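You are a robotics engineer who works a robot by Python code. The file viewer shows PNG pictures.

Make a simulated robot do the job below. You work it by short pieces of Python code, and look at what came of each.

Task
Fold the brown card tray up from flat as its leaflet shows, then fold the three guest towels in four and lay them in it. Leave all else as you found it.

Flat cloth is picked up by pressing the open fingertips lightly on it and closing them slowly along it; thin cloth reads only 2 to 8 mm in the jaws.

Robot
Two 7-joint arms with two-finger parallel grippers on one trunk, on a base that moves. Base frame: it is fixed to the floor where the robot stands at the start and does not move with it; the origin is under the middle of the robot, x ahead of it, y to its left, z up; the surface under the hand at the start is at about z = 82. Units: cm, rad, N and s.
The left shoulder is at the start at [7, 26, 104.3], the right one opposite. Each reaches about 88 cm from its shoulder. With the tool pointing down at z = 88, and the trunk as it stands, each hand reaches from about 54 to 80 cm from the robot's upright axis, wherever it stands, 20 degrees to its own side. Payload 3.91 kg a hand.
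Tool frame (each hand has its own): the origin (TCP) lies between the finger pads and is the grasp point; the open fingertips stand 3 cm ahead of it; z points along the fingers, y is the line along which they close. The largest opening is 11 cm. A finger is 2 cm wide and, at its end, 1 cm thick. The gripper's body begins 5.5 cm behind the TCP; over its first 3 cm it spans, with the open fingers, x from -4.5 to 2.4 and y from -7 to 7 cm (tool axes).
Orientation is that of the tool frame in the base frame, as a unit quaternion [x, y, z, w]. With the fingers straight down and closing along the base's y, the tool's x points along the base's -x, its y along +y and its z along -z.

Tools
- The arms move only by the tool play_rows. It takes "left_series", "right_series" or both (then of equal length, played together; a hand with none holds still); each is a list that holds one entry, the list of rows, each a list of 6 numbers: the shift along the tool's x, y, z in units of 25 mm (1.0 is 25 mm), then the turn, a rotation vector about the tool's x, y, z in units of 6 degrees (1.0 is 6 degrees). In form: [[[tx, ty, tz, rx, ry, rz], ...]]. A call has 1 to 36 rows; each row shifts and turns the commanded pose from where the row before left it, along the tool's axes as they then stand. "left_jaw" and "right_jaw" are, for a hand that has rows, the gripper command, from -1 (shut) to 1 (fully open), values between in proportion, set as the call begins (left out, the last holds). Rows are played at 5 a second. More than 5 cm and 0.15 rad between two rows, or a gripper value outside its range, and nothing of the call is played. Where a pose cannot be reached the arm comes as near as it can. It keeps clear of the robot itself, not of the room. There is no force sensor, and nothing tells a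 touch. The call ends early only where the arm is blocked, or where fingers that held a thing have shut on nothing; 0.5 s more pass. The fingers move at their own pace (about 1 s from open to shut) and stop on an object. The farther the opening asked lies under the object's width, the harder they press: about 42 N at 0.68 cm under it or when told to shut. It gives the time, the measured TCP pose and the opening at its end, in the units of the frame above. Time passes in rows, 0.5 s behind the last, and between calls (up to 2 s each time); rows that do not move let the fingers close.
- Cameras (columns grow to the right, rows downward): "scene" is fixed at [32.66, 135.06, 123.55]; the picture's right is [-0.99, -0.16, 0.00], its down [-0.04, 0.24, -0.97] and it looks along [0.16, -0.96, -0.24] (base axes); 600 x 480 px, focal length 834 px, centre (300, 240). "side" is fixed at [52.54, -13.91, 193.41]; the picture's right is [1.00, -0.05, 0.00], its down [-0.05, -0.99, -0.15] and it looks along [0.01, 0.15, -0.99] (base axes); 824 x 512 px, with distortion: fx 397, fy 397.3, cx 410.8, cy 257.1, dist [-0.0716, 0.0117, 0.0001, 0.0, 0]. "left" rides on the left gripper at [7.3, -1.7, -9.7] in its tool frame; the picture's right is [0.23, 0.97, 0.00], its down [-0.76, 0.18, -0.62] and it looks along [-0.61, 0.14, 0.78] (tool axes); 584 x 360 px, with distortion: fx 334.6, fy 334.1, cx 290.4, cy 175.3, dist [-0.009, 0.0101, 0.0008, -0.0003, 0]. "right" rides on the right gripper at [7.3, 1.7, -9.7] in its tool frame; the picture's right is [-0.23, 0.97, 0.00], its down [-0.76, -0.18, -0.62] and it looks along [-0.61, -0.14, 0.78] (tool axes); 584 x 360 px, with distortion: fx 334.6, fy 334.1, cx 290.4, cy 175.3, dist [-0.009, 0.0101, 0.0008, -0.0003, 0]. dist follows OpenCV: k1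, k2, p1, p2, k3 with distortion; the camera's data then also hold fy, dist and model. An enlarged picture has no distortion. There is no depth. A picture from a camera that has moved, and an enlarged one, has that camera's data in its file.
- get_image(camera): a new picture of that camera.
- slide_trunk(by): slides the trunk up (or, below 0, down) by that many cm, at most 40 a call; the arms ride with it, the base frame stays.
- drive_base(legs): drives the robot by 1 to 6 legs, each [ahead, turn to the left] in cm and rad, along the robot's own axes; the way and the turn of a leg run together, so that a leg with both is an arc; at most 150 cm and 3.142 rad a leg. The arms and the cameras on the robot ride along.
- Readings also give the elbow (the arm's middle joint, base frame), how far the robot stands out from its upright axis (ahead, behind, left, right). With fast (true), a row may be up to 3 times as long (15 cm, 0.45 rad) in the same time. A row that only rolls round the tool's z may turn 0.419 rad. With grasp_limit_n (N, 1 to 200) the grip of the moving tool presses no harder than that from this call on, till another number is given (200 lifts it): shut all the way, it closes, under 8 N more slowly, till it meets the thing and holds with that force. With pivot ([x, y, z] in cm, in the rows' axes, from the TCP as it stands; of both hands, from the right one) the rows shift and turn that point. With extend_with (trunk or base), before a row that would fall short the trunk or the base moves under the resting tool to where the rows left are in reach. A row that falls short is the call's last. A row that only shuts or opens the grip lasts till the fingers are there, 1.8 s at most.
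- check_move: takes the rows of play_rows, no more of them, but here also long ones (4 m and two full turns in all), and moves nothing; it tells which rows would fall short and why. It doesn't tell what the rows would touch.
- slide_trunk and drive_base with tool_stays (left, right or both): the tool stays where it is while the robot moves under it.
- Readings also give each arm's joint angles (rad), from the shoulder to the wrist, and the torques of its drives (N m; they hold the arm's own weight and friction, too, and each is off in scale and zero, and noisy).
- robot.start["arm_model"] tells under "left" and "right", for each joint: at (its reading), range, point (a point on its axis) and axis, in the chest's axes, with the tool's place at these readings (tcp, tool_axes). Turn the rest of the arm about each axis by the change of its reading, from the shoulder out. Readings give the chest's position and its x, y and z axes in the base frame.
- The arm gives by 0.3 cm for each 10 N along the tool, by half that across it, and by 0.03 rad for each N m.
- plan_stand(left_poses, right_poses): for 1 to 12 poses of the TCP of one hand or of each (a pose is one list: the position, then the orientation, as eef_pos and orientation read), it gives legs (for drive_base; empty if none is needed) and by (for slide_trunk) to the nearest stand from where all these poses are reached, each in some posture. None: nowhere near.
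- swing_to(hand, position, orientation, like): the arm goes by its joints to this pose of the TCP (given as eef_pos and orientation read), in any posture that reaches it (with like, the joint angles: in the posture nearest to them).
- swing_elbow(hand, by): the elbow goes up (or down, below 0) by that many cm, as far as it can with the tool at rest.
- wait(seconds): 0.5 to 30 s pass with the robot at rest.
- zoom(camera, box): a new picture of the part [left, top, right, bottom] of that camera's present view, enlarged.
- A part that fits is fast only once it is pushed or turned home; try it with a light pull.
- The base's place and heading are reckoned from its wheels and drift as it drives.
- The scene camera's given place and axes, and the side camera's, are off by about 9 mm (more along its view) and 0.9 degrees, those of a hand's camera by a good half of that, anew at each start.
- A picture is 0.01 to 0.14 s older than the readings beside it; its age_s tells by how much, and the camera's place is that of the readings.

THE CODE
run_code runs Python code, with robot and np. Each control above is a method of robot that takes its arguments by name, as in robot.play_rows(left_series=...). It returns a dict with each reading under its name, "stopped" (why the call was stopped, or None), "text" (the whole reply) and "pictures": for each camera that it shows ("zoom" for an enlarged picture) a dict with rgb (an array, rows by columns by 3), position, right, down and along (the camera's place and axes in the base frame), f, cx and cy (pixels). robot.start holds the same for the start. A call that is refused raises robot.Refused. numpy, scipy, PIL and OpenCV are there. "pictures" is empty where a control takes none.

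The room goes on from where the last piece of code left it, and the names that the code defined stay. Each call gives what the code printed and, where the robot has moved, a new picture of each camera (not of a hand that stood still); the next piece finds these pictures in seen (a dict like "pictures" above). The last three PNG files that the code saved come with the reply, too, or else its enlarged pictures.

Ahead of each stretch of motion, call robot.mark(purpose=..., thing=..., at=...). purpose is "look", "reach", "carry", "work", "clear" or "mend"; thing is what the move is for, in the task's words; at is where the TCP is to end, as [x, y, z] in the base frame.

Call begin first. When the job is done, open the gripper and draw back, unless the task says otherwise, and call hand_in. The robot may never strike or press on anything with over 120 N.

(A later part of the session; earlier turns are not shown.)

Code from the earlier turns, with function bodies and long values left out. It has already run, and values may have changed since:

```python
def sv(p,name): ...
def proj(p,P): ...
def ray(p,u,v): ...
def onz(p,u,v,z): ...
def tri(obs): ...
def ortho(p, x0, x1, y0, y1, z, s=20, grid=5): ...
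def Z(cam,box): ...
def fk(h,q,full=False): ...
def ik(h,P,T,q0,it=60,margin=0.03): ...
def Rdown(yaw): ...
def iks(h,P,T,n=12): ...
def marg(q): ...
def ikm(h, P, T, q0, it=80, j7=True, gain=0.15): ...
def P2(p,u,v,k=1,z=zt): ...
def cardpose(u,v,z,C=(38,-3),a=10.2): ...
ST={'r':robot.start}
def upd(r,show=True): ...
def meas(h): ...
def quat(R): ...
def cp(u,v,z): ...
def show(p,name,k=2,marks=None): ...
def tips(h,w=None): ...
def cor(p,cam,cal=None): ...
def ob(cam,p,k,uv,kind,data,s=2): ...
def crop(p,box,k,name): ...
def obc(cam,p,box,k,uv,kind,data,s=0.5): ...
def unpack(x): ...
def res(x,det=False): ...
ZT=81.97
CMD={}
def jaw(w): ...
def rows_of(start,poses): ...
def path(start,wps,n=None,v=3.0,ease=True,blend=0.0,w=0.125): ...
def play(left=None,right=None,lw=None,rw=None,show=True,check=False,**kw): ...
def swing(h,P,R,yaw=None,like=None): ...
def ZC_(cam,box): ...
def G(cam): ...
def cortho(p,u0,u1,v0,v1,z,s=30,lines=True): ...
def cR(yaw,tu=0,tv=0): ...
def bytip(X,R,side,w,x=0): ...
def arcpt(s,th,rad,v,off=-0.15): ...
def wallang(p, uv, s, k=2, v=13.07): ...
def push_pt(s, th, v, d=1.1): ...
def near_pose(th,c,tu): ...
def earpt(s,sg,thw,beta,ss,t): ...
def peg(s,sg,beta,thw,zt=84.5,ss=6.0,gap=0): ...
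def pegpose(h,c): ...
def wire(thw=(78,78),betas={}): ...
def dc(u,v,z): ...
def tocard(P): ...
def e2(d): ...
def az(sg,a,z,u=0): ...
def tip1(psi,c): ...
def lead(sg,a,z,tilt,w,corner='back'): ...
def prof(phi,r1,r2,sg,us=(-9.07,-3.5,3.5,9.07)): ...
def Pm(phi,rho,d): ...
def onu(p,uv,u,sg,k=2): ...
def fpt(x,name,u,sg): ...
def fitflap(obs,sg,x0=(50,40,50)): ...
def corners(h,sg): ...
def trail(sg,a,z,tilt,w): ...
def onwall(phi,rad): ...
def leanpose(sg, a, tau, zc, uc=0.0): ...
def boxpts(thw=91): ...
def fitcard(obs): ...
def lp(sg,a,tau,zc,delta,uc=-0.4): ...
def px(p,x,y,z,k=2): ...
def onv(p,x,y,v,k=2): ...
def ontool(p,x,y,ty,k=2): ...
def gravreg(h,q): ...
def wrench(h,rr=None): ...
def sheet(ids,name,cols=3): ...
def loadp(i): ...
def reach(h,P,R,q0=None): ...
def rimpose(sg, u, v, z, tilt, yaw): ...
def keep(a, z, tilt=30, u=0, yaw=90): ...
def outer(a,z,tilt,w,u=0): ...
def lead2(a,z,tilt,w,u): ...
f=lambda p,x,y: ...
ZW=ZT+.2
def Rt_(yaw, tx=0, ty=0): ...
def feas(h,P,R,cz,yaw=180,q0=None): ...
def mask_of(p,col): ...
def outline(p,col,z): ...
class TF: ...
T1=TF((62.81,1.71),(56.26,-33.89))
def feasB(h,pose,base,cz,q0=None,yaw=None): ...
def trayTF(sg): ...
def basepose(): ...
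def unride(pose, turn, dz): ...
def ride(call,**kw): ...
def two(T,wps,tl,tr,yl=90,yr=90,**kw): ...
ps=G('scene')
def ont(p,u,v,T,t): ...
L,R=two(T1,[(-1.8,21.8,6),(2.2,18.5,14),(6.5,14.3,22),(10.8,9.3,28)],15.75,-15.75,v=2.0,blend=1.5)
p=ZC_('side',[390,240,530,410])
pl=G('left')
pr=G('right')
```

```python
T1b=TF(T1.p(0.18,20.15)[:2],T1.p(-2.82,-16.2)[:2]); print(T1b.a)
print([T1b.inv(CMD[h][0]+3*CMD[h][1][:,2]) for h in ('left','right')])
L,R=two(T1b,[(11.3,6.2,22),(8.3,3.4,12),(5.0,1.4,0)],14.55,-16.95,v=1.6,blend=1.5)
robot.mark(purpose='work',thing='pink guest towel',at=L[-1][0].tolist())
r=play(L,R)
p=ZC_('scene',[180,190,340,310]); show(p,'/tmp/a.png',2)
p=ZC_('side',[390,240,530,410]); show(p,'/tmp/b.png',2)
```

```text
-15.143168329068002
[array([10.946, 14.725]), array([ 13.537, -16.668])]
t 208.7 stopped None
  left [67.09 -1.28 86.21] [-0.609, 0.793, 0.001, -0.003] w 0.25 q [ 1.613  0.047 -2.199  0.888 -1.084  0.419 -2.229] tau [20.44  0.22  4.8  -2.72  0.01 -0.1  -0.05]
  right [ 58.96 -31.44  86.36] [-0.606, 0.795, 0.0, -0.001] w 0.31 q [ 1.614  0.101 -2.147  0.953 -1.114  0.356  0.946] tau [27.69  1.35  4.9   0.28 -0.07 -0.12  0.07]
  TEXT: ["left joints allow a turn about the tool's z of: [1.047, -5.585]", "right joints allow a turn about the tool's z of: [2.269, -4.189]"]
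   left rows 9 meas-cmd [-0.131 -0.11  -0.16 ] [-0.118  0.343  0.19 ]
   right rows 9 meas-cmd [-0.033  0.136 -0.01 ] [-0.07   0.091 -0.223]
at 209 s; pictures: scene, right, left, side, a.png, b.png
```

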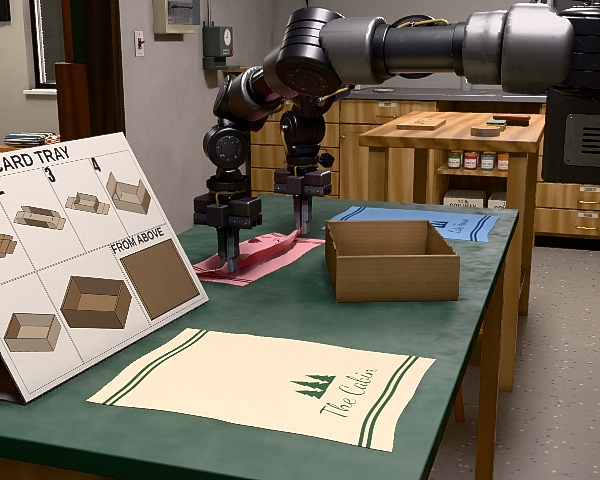

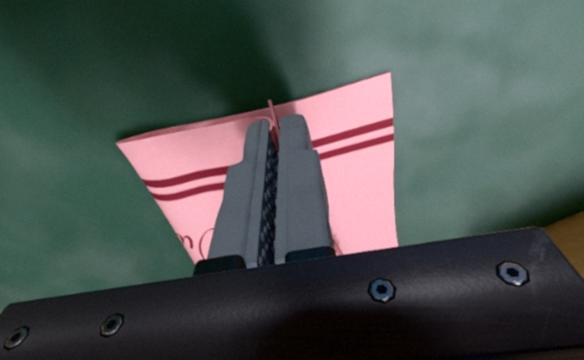

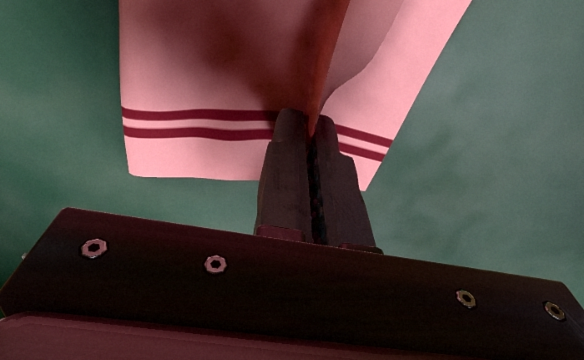

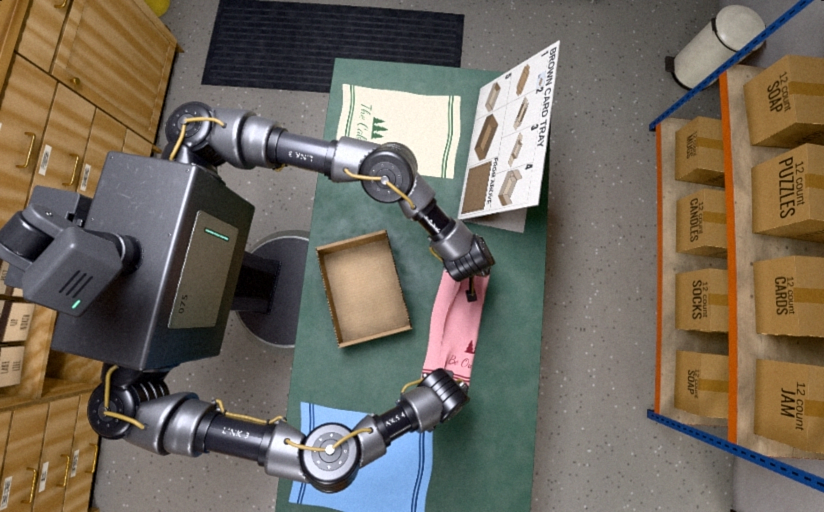

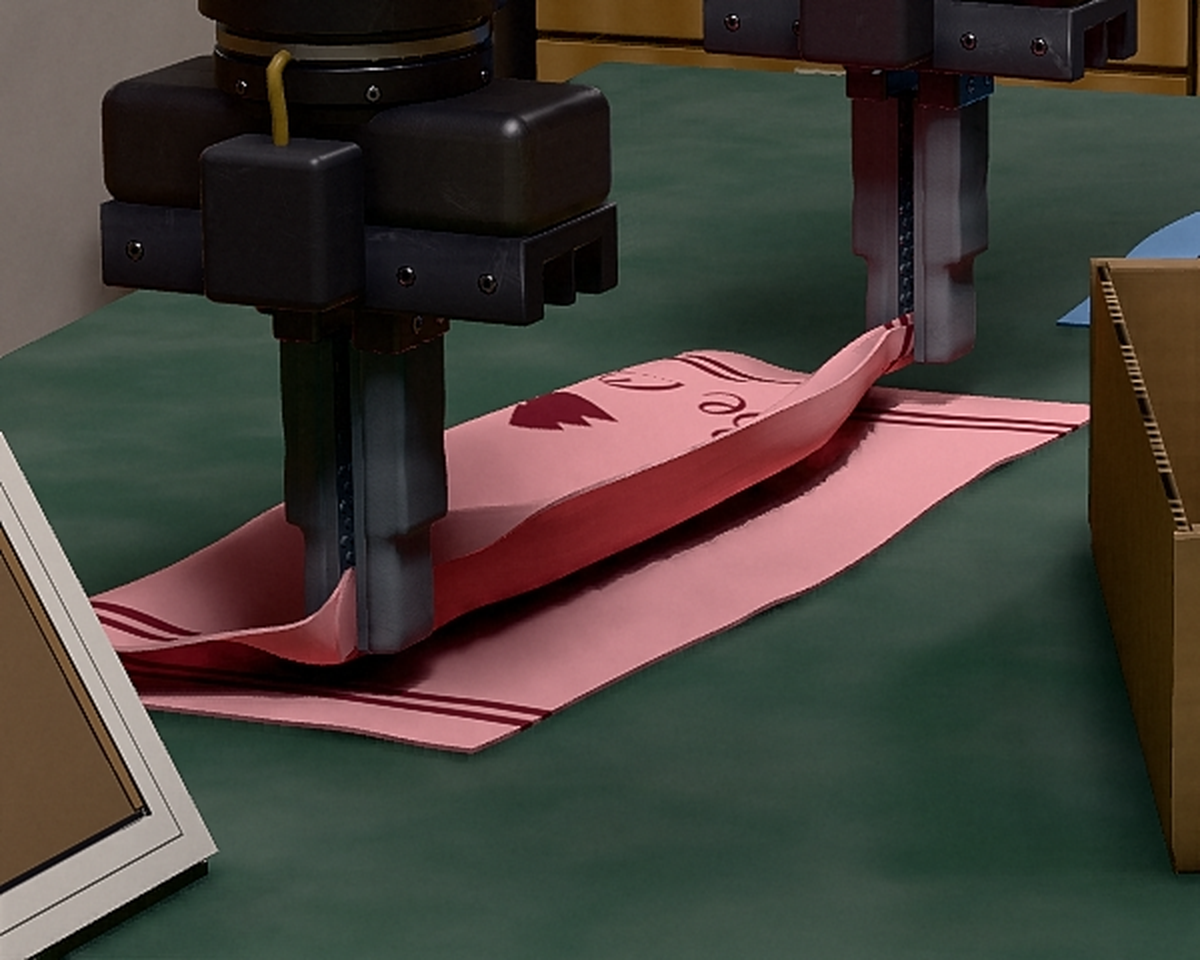

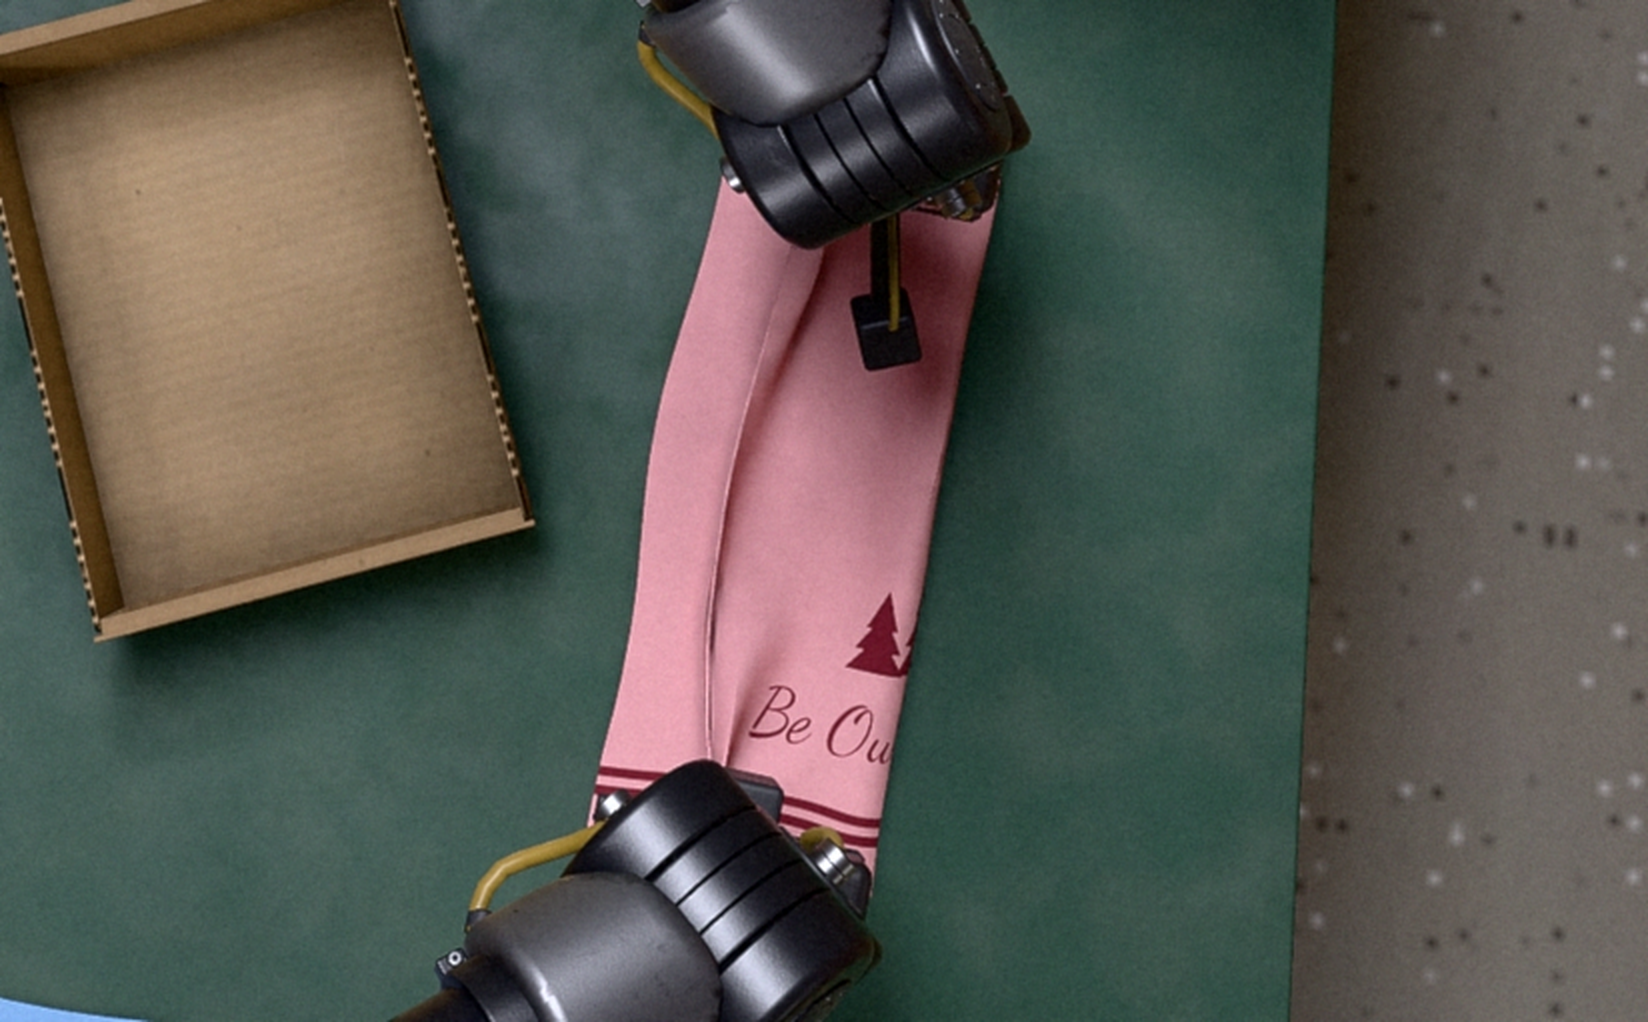

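```python
for x,y in [(992,215),(962,360),(940,480),(915,630),(897,720),(878,850)]: print('fold',T1b.inv(px(p,x,y,ZT+.9)).round(2))
for x,y in [(722,180),(690,300),(658,420),(643,520),(625,660),(600,770)]: print('free',T1b.inv(px(p,x,y,ZW)).round(2))
for x,y in [(790,260),(750,390),(722,510),(706,650)]: print('hem',T1b.inv(px(p,x,y,ZT+3)).round(2))
pr=G('right'); pl=G('left')
print('R',T1b.inv(onz(pr,118,142,ZT+.9)),T1b.inv(onz(pr,391,72,ZW)))
print('L',T1b.inv(onz(pl,129,175,ZT+.9)),T1b.inv(onz(pl,366,190,ZW)))
q=ZC_('right',[100,40,420,240]); show(q,'/tmp/a.png',2)
q=ZC_('left',[100,20,420,220]); show(q,'/tmp/b.png',2)
```

```text
fold [12.83 13.6 ]
fold [12.63  6.64]
fold [12.6   1.01]
fold [12.67 -5.9 ]
fold [ 12.58 -10.01]
fold [ 12.76 -15.81]
free [ 0.13 12.77]
free [-0.27  6.89]
free [-0.66  1.1 ]
free [-0.45 -3.55]
free [-0.03 -9.94]
free [ -0.19 -14.99]
hem [3.74 9.4 ]
hem [3.05 3.21]
hem [ 2.82 -2.35]
hem [ 3.29 -8.57]
R [ 12.396 -18.072] [ -0.233 -18.209]
L [12.755 19.2  ] [ 0.172 18.004]
at 209 s; pictures: a.png, b.png
```

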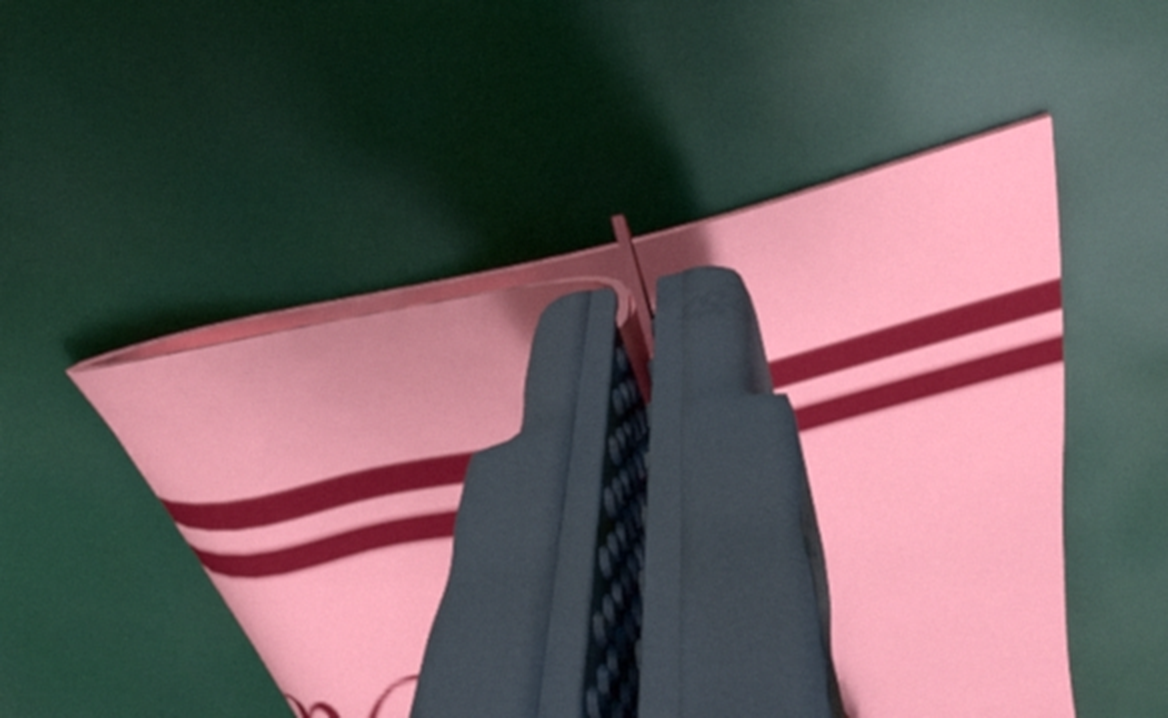

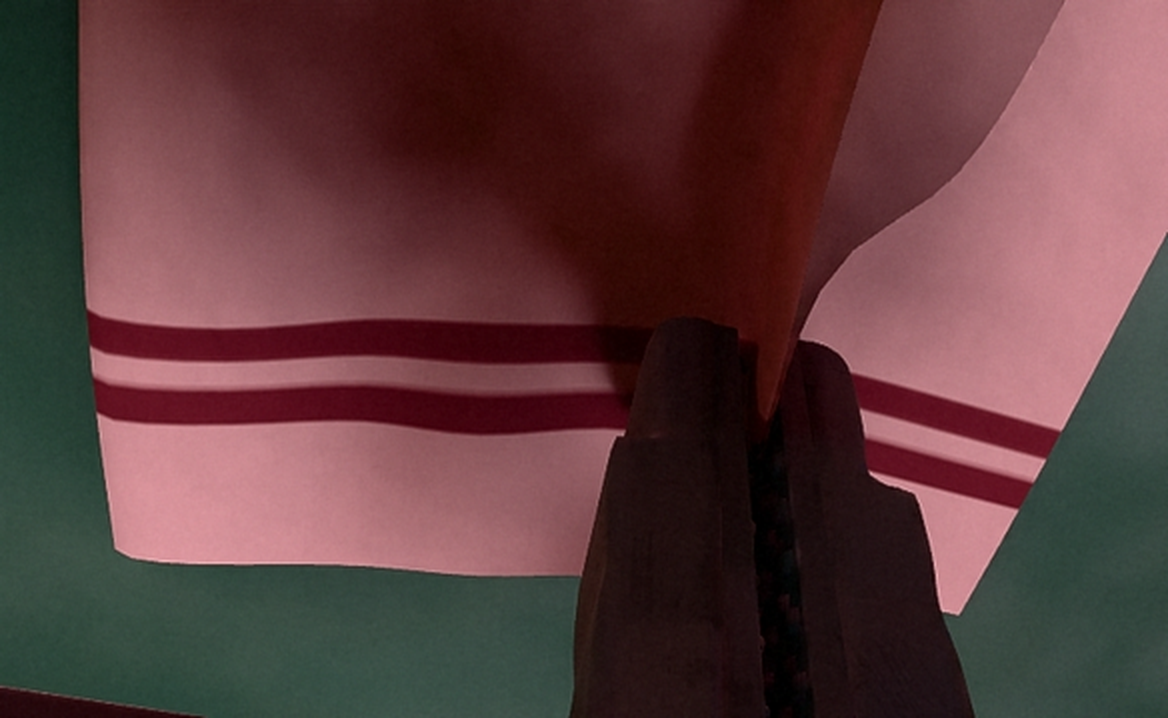

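```python
T2=TF(T1b.p(-0.2,-18.2)[:2],T1b.p(12.6,-18.2)[:2]); print(T2.a)
for hh in (4,0):
    q,e,m=reach('right',*T2.tip(2.3,0,hh,90,3)); print(e,m.round(2))
R=[CMD['right']]+path(CMD['right'],[T1b.tip(4.8,-16.95,5.0,90,0),T2.tip(2.3,0,5,90,3)],v=1.6,w=.14,blend=.8)
L=[CMD['left']]+path(CMD['left'],[T1b.tip(4.8,14.55,5.5,90,0),T1b.tip(-1,17,13,95,0)],v=1.6,blend=2)
print(len(L),len(R))
play(L,R,check=True)
```

```text
74.85683167093201
5.1813726986176496e-06 [1.31 0.5  0.4  0.89 0.38 1.56 2.36]
5.88032392021282e-06 [1.4  0.47 0.41 0.8  0.39 1.6  2.32]
13 19
every row is in reach
at 209 s; pictures: scene, side
```

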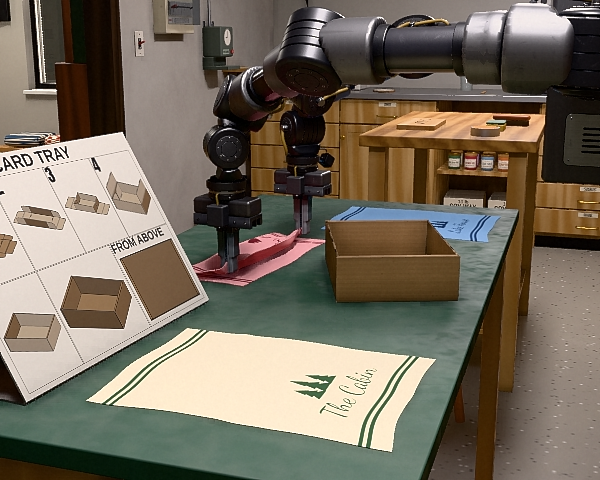

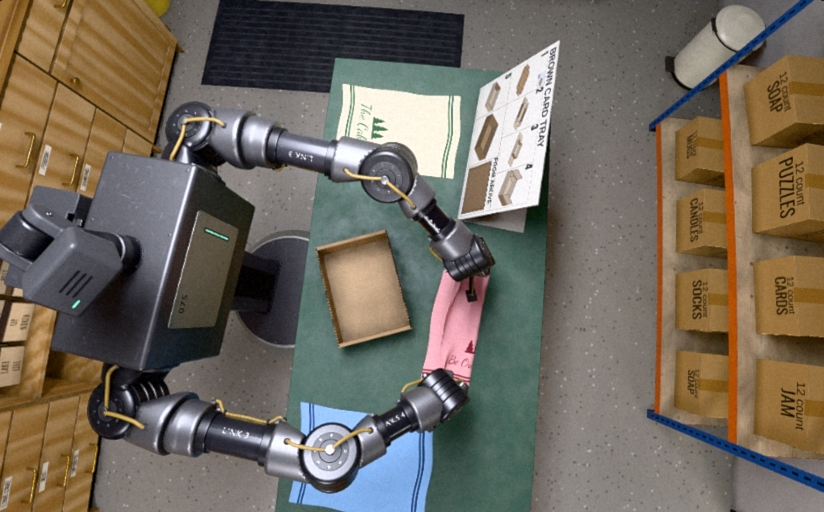

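```python
robot.mark(purpose='clear',thing='pink guest towel',at=R[-1][0].tolist())
r=play(L,R,6.0,5.6)
p=ZC_('scene',[180,190,340,310]); show(p,'/tmp/a.png',2)
p=ZC_('side',[390,240,530,410]); show(p,'/tmp/b.png',2)
```

```text
t 213.4 stopped None
  left [62.04  2.63 97.81] [-0.641, 0.768, 0.0, 0.0] w 6.04 q [ 1.852  0.284 -2.018  1.415 -1.25   0.321 -1.955] tau [18.59  0.5   7.46 -1.82  0.02 -0.03 -0.04]
  right [ 60.23 -30.89  89.95] [0.991, -0.133, 0.004, -0.025] w 5.61 q [ 1.71   0.094 -2.246  0.991 -1.014  0.492 -0.553] tau [28.03  2.33  5.1  -0.69  0.18 -0.15  0.1 ]
  TEXT: ["left joints allow a turn about the tool's z of: [1.222, -5.061]", "right joints allow a turn about the tool's z of: [3.84, -2.618]"]
   left rows 19 meas-cmd [-0.03  -0.132 -0.16 ] [ 0.     0.    -0.158]
   right rows 19 meas-cmd [-0.154  0.138 -0.016] [-0.116 -0.044 -0.146]
at 213 s; pictures: scene, right, left, side, a.png, b.png
```

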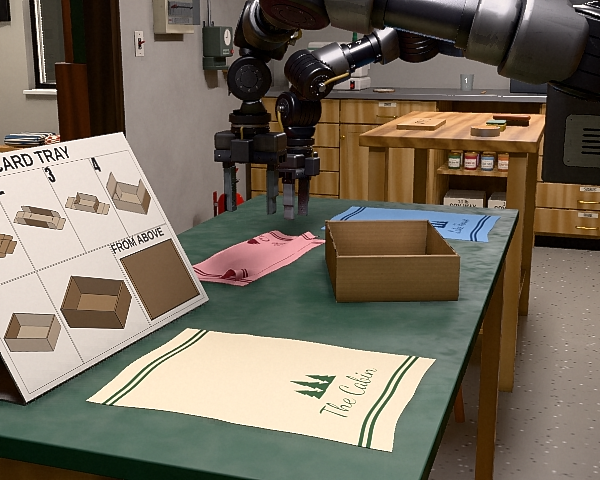

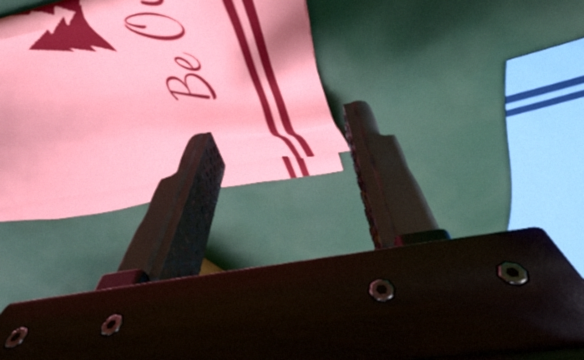

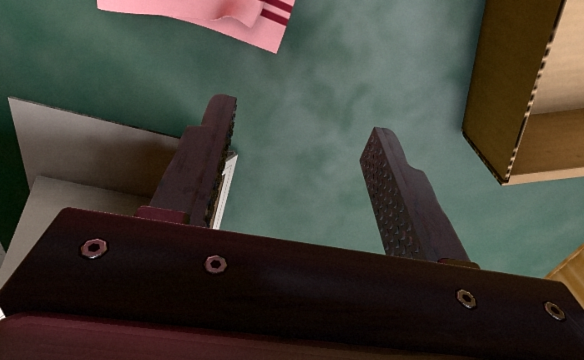

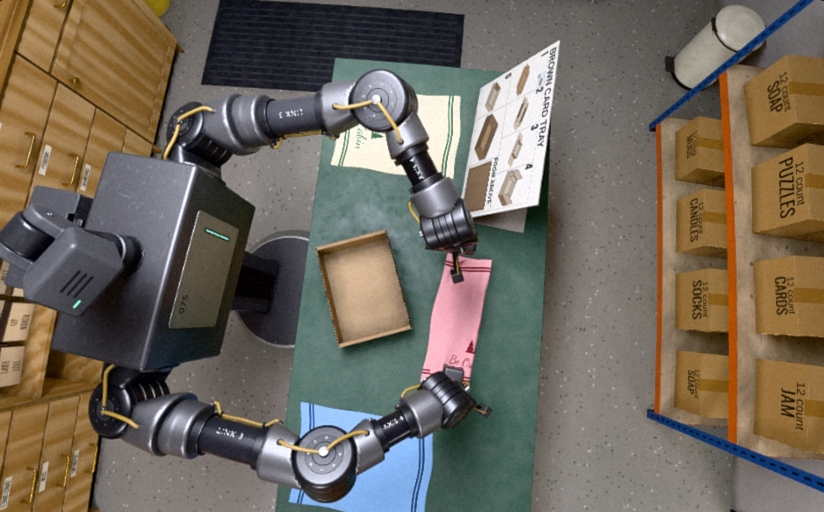

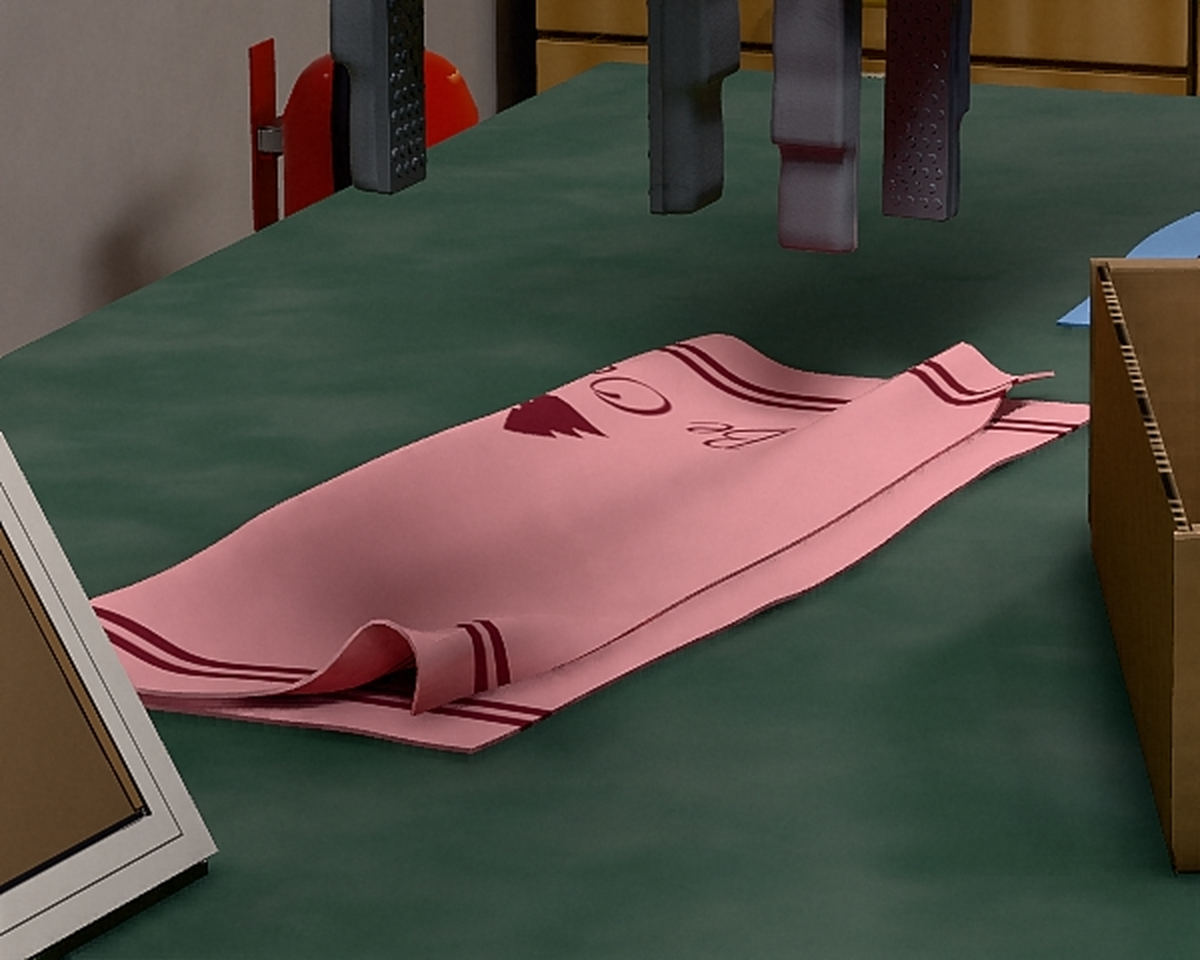

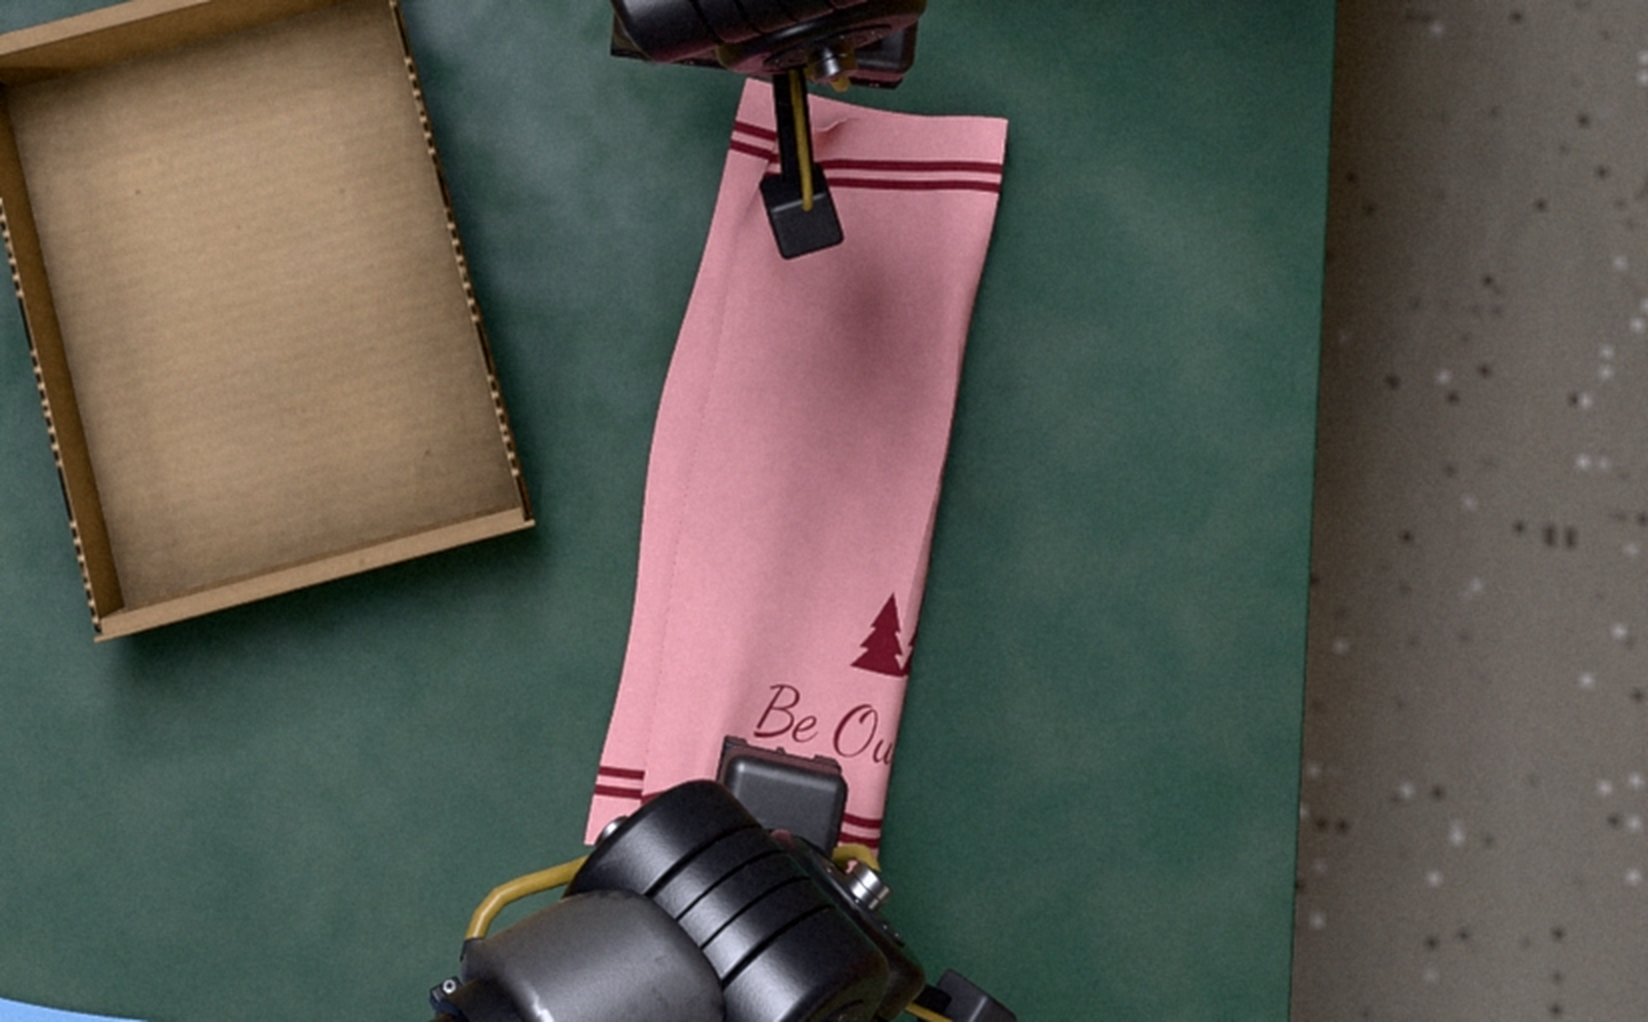

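```python
p=ZC_('scene',[195,245,275,295]); show(p,'/tmp/a.png',2)
p=ZC_('scene',[260,215,340,260]); show(p,'/tmp/b.png',2)
q=ZC_('right',[140,0,420,200]); show(q,'/tmp/c.png',2)
print(ST['r']['time'])
```

```text
213.4
at 213 s; pictures: a.png, b.png, c.png
```

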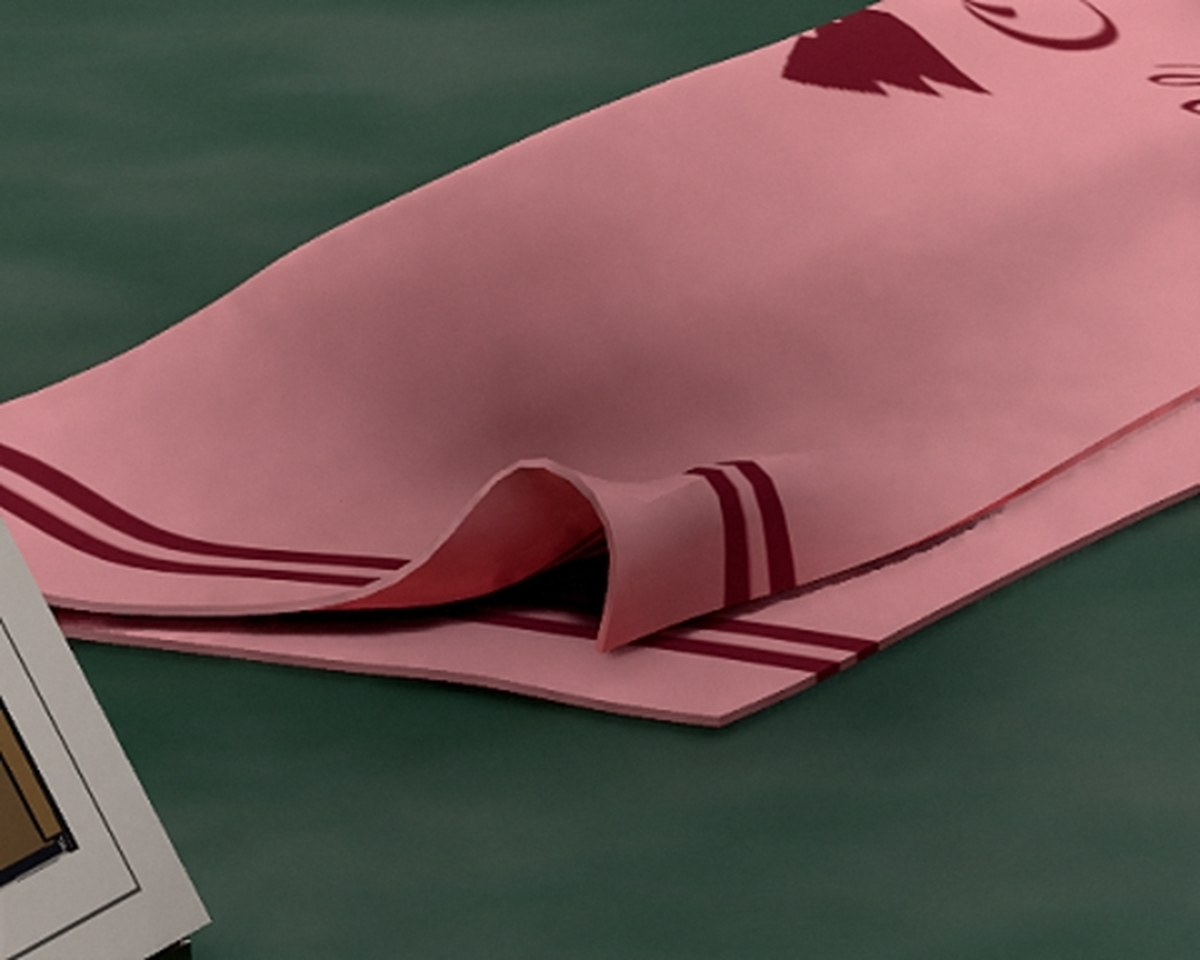

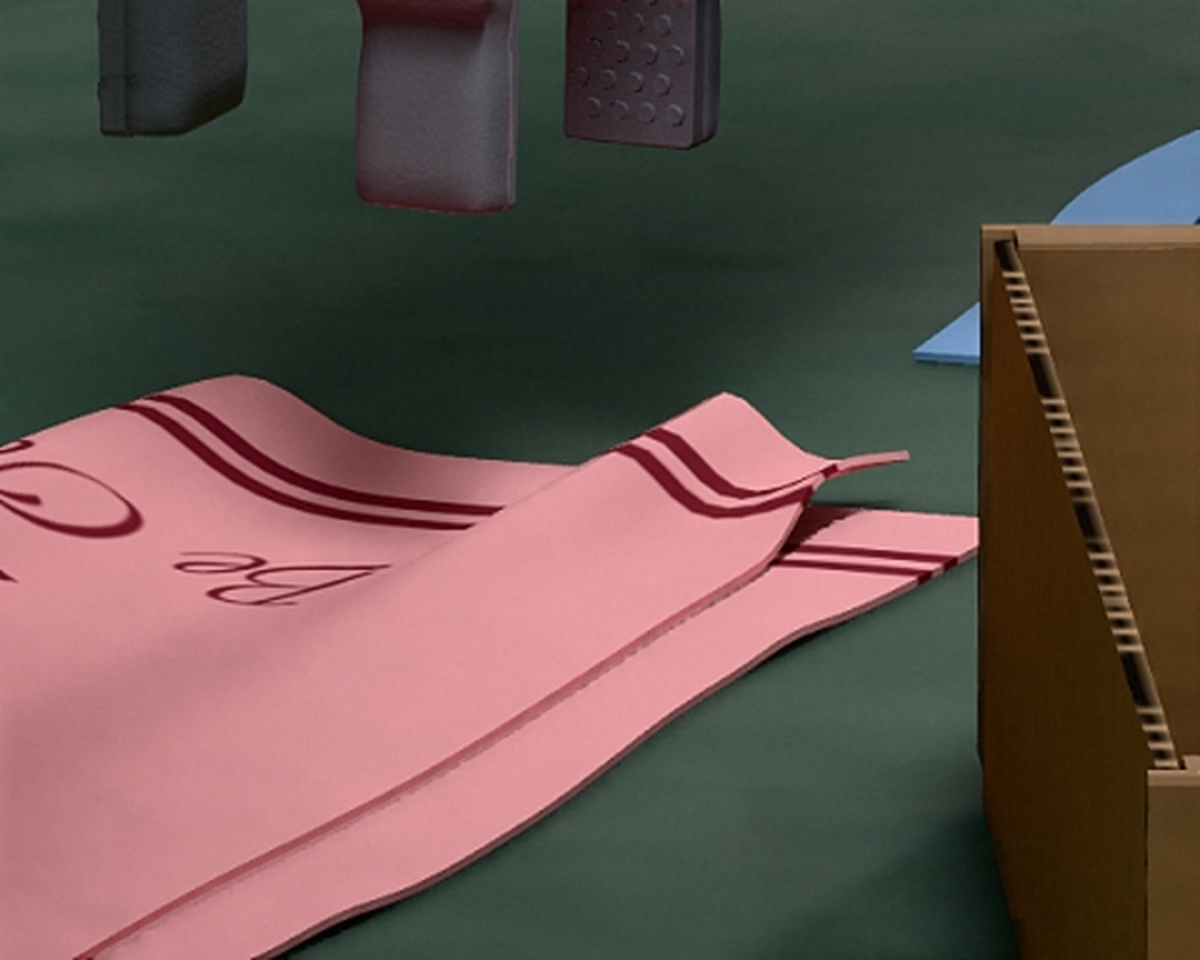

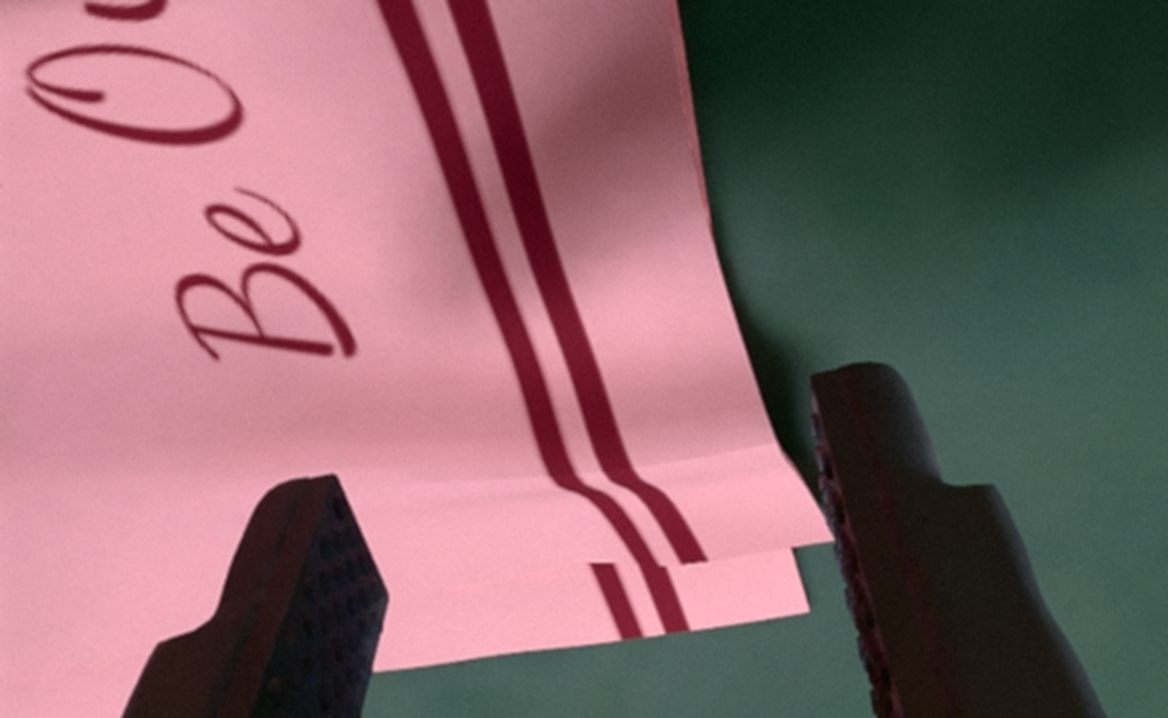

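```python
pa=ZC_('scene',[195,245,275,295]); pb=ZC_('scene',[260,215,340,260]); pr=ZC_('right',[140,0,420,200]); pl=ZC_('left',[180,0,320,80]); ps=ZC_('side',[390,240,530,410])
show(pl,'/tmp/a.png',2)
def T_(X,T=None): T=T or T1b; return np.r_[T.inv(X),X[2]-ZT].round(2)
for x,y in [(735,225),(705,370),(678,540),(655,680),(643,785)]: print('upper edge',T_(px(ps,x,y,ZT+.4)))
X,e=tri([f(pb,727,393),f(pr,778,443)]); print('R ridge top',T_(X),e)
X,e=tri([f(pb,908,453),f(pr,835,541)]); print('R corner',T_(X),e)
print('R lower corner',T_(px(pr,809,611,ZW)), 'end',T_(px(pr,712,230,ZT+.3)),T_(px(pr,680,10,ZT+.5)))
print('L',T_(px(pa,603,652,ZT+.25)),T_(px(pa,722,718,ZW)))
```

```text
upper edge [ 1.13 10.77  0.4 ]
upper edge [1.03 3.81 0.4 ]
upper edge [ 1.3  -4.12  0.4 ]
upper edge [  1.48 -10.53   0.4 ]
upper edge [  1.85 -15.22   0.4 ]
R ridge top [  4.14 -18.16   1.53] [0.06, 0.06]
R corner [  1.65 -18.79   0.77] [0.05, 0.05]
R lower corner [ -0.15 -18.14   0.2 ] end [  7.17 -17.69   0.3 ] [ 10.15 -17.81   0.5 ]
L [ 2.68 16.28  0.25] [ 0.28 17.88  0.2 ]
at 213 s; pictures: a.png
```

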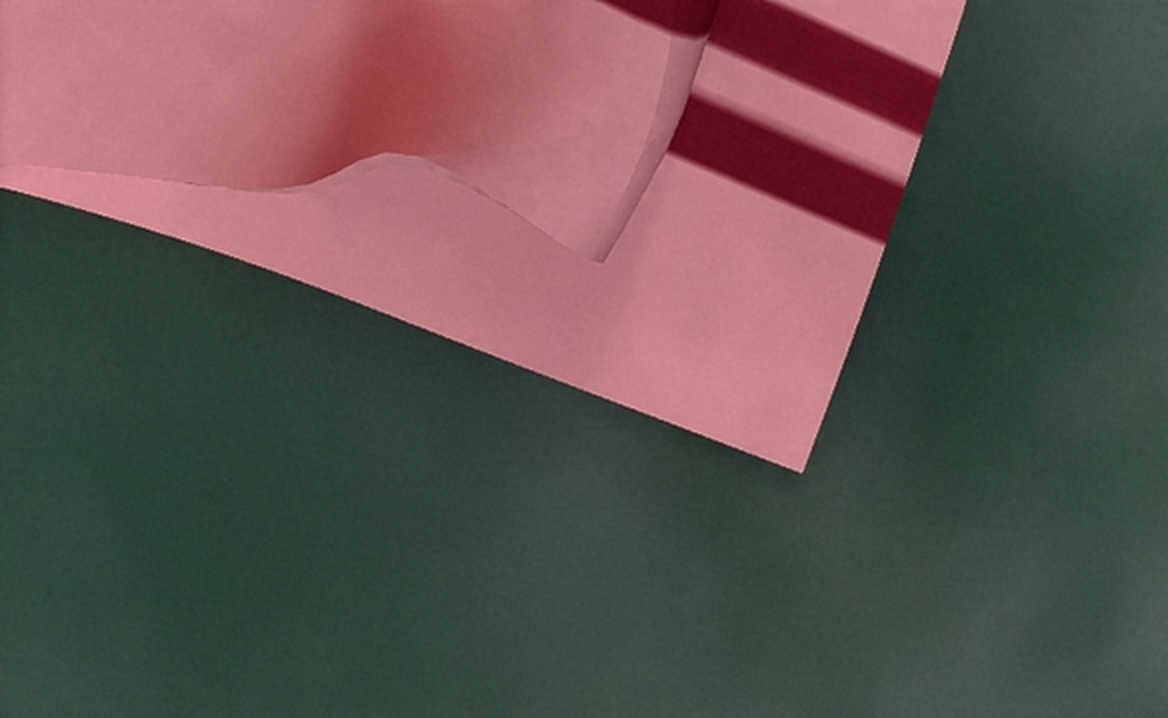

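```python
L=path(CMD['left'],[T1b.tip(7.5,13,4.5,90,4),T1b.tip(7.6,13,.36,90,4)],v=2.4,blend=2)
R=path(CMD['right'],[T2.tip(2.3,-1.6,3,90,0),T2.tip(2.3,-1.6,.2,90,0)],n=len(L),blend=.5)
L2=path(L[-1],[T1b.tip(6.0,13,.36,90,4)],n=4); R2=path(R[-1],[T2.tip(2.3,.2,.2,90,0)],n=4)
L=L+[L[-1]]+L2; R=R+[R[-1]]+R2
t=robot.check_move(left_series=[rows_of(CMD['left'],L)],right_series=[rows_of(CMD['right'],R)])['text']; print(t)
if t.startswith('every'):
    robot.mark(purpose='work',thing='pink guest towel',at=L[-1][0].tolist())
    r=play(L,R,0,None)
    p=ZC_('scene',[180,190,340,310]); show(p,'/tmp/a.png',2)
    p=ZC_('side',[390,240,530,410]); show(p,'/tmp/b.png',2)
```

```text
every row is in reach
t 217.4 stopped None
  left [67.53 -3.08 85.25] [-0.609, 0.792, -0.025, 0.022] w 0.0 q [ 1.592  0.028 -2.185  0.892 -1.044  0.332 -2.189] tau [18.79  0.48  4.27 -1.74 -0.19  0.03 -0.02]
  right [ 60.12 -30.8   85.24] [0.991, -0.133, 0.001, -0.002] w 5.61 q [ 1.578  0.045 -2.169  0.834 -1.103  0.394 -0.665] tau [27.01  1.79  4.35 -0.34  0.05 -0.02  0.  ]
  TEXT: ["left joints allow a turn about the tool's z of: [1.047, -5.585]", "right joints allow a turn about the tool's z of: [4.014, -2.618]"]
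   left rows 15 meas-cmd [-0.05  -0.207 -0.073] [0.293 0.118 0.268]
   right rows 15 meas-cmd [-0.112  0.024  0.07 ] [ 0.212 -0.144 -0.145]
at 217 s; pictures: scene, right, left, side, a.png, b.png
```

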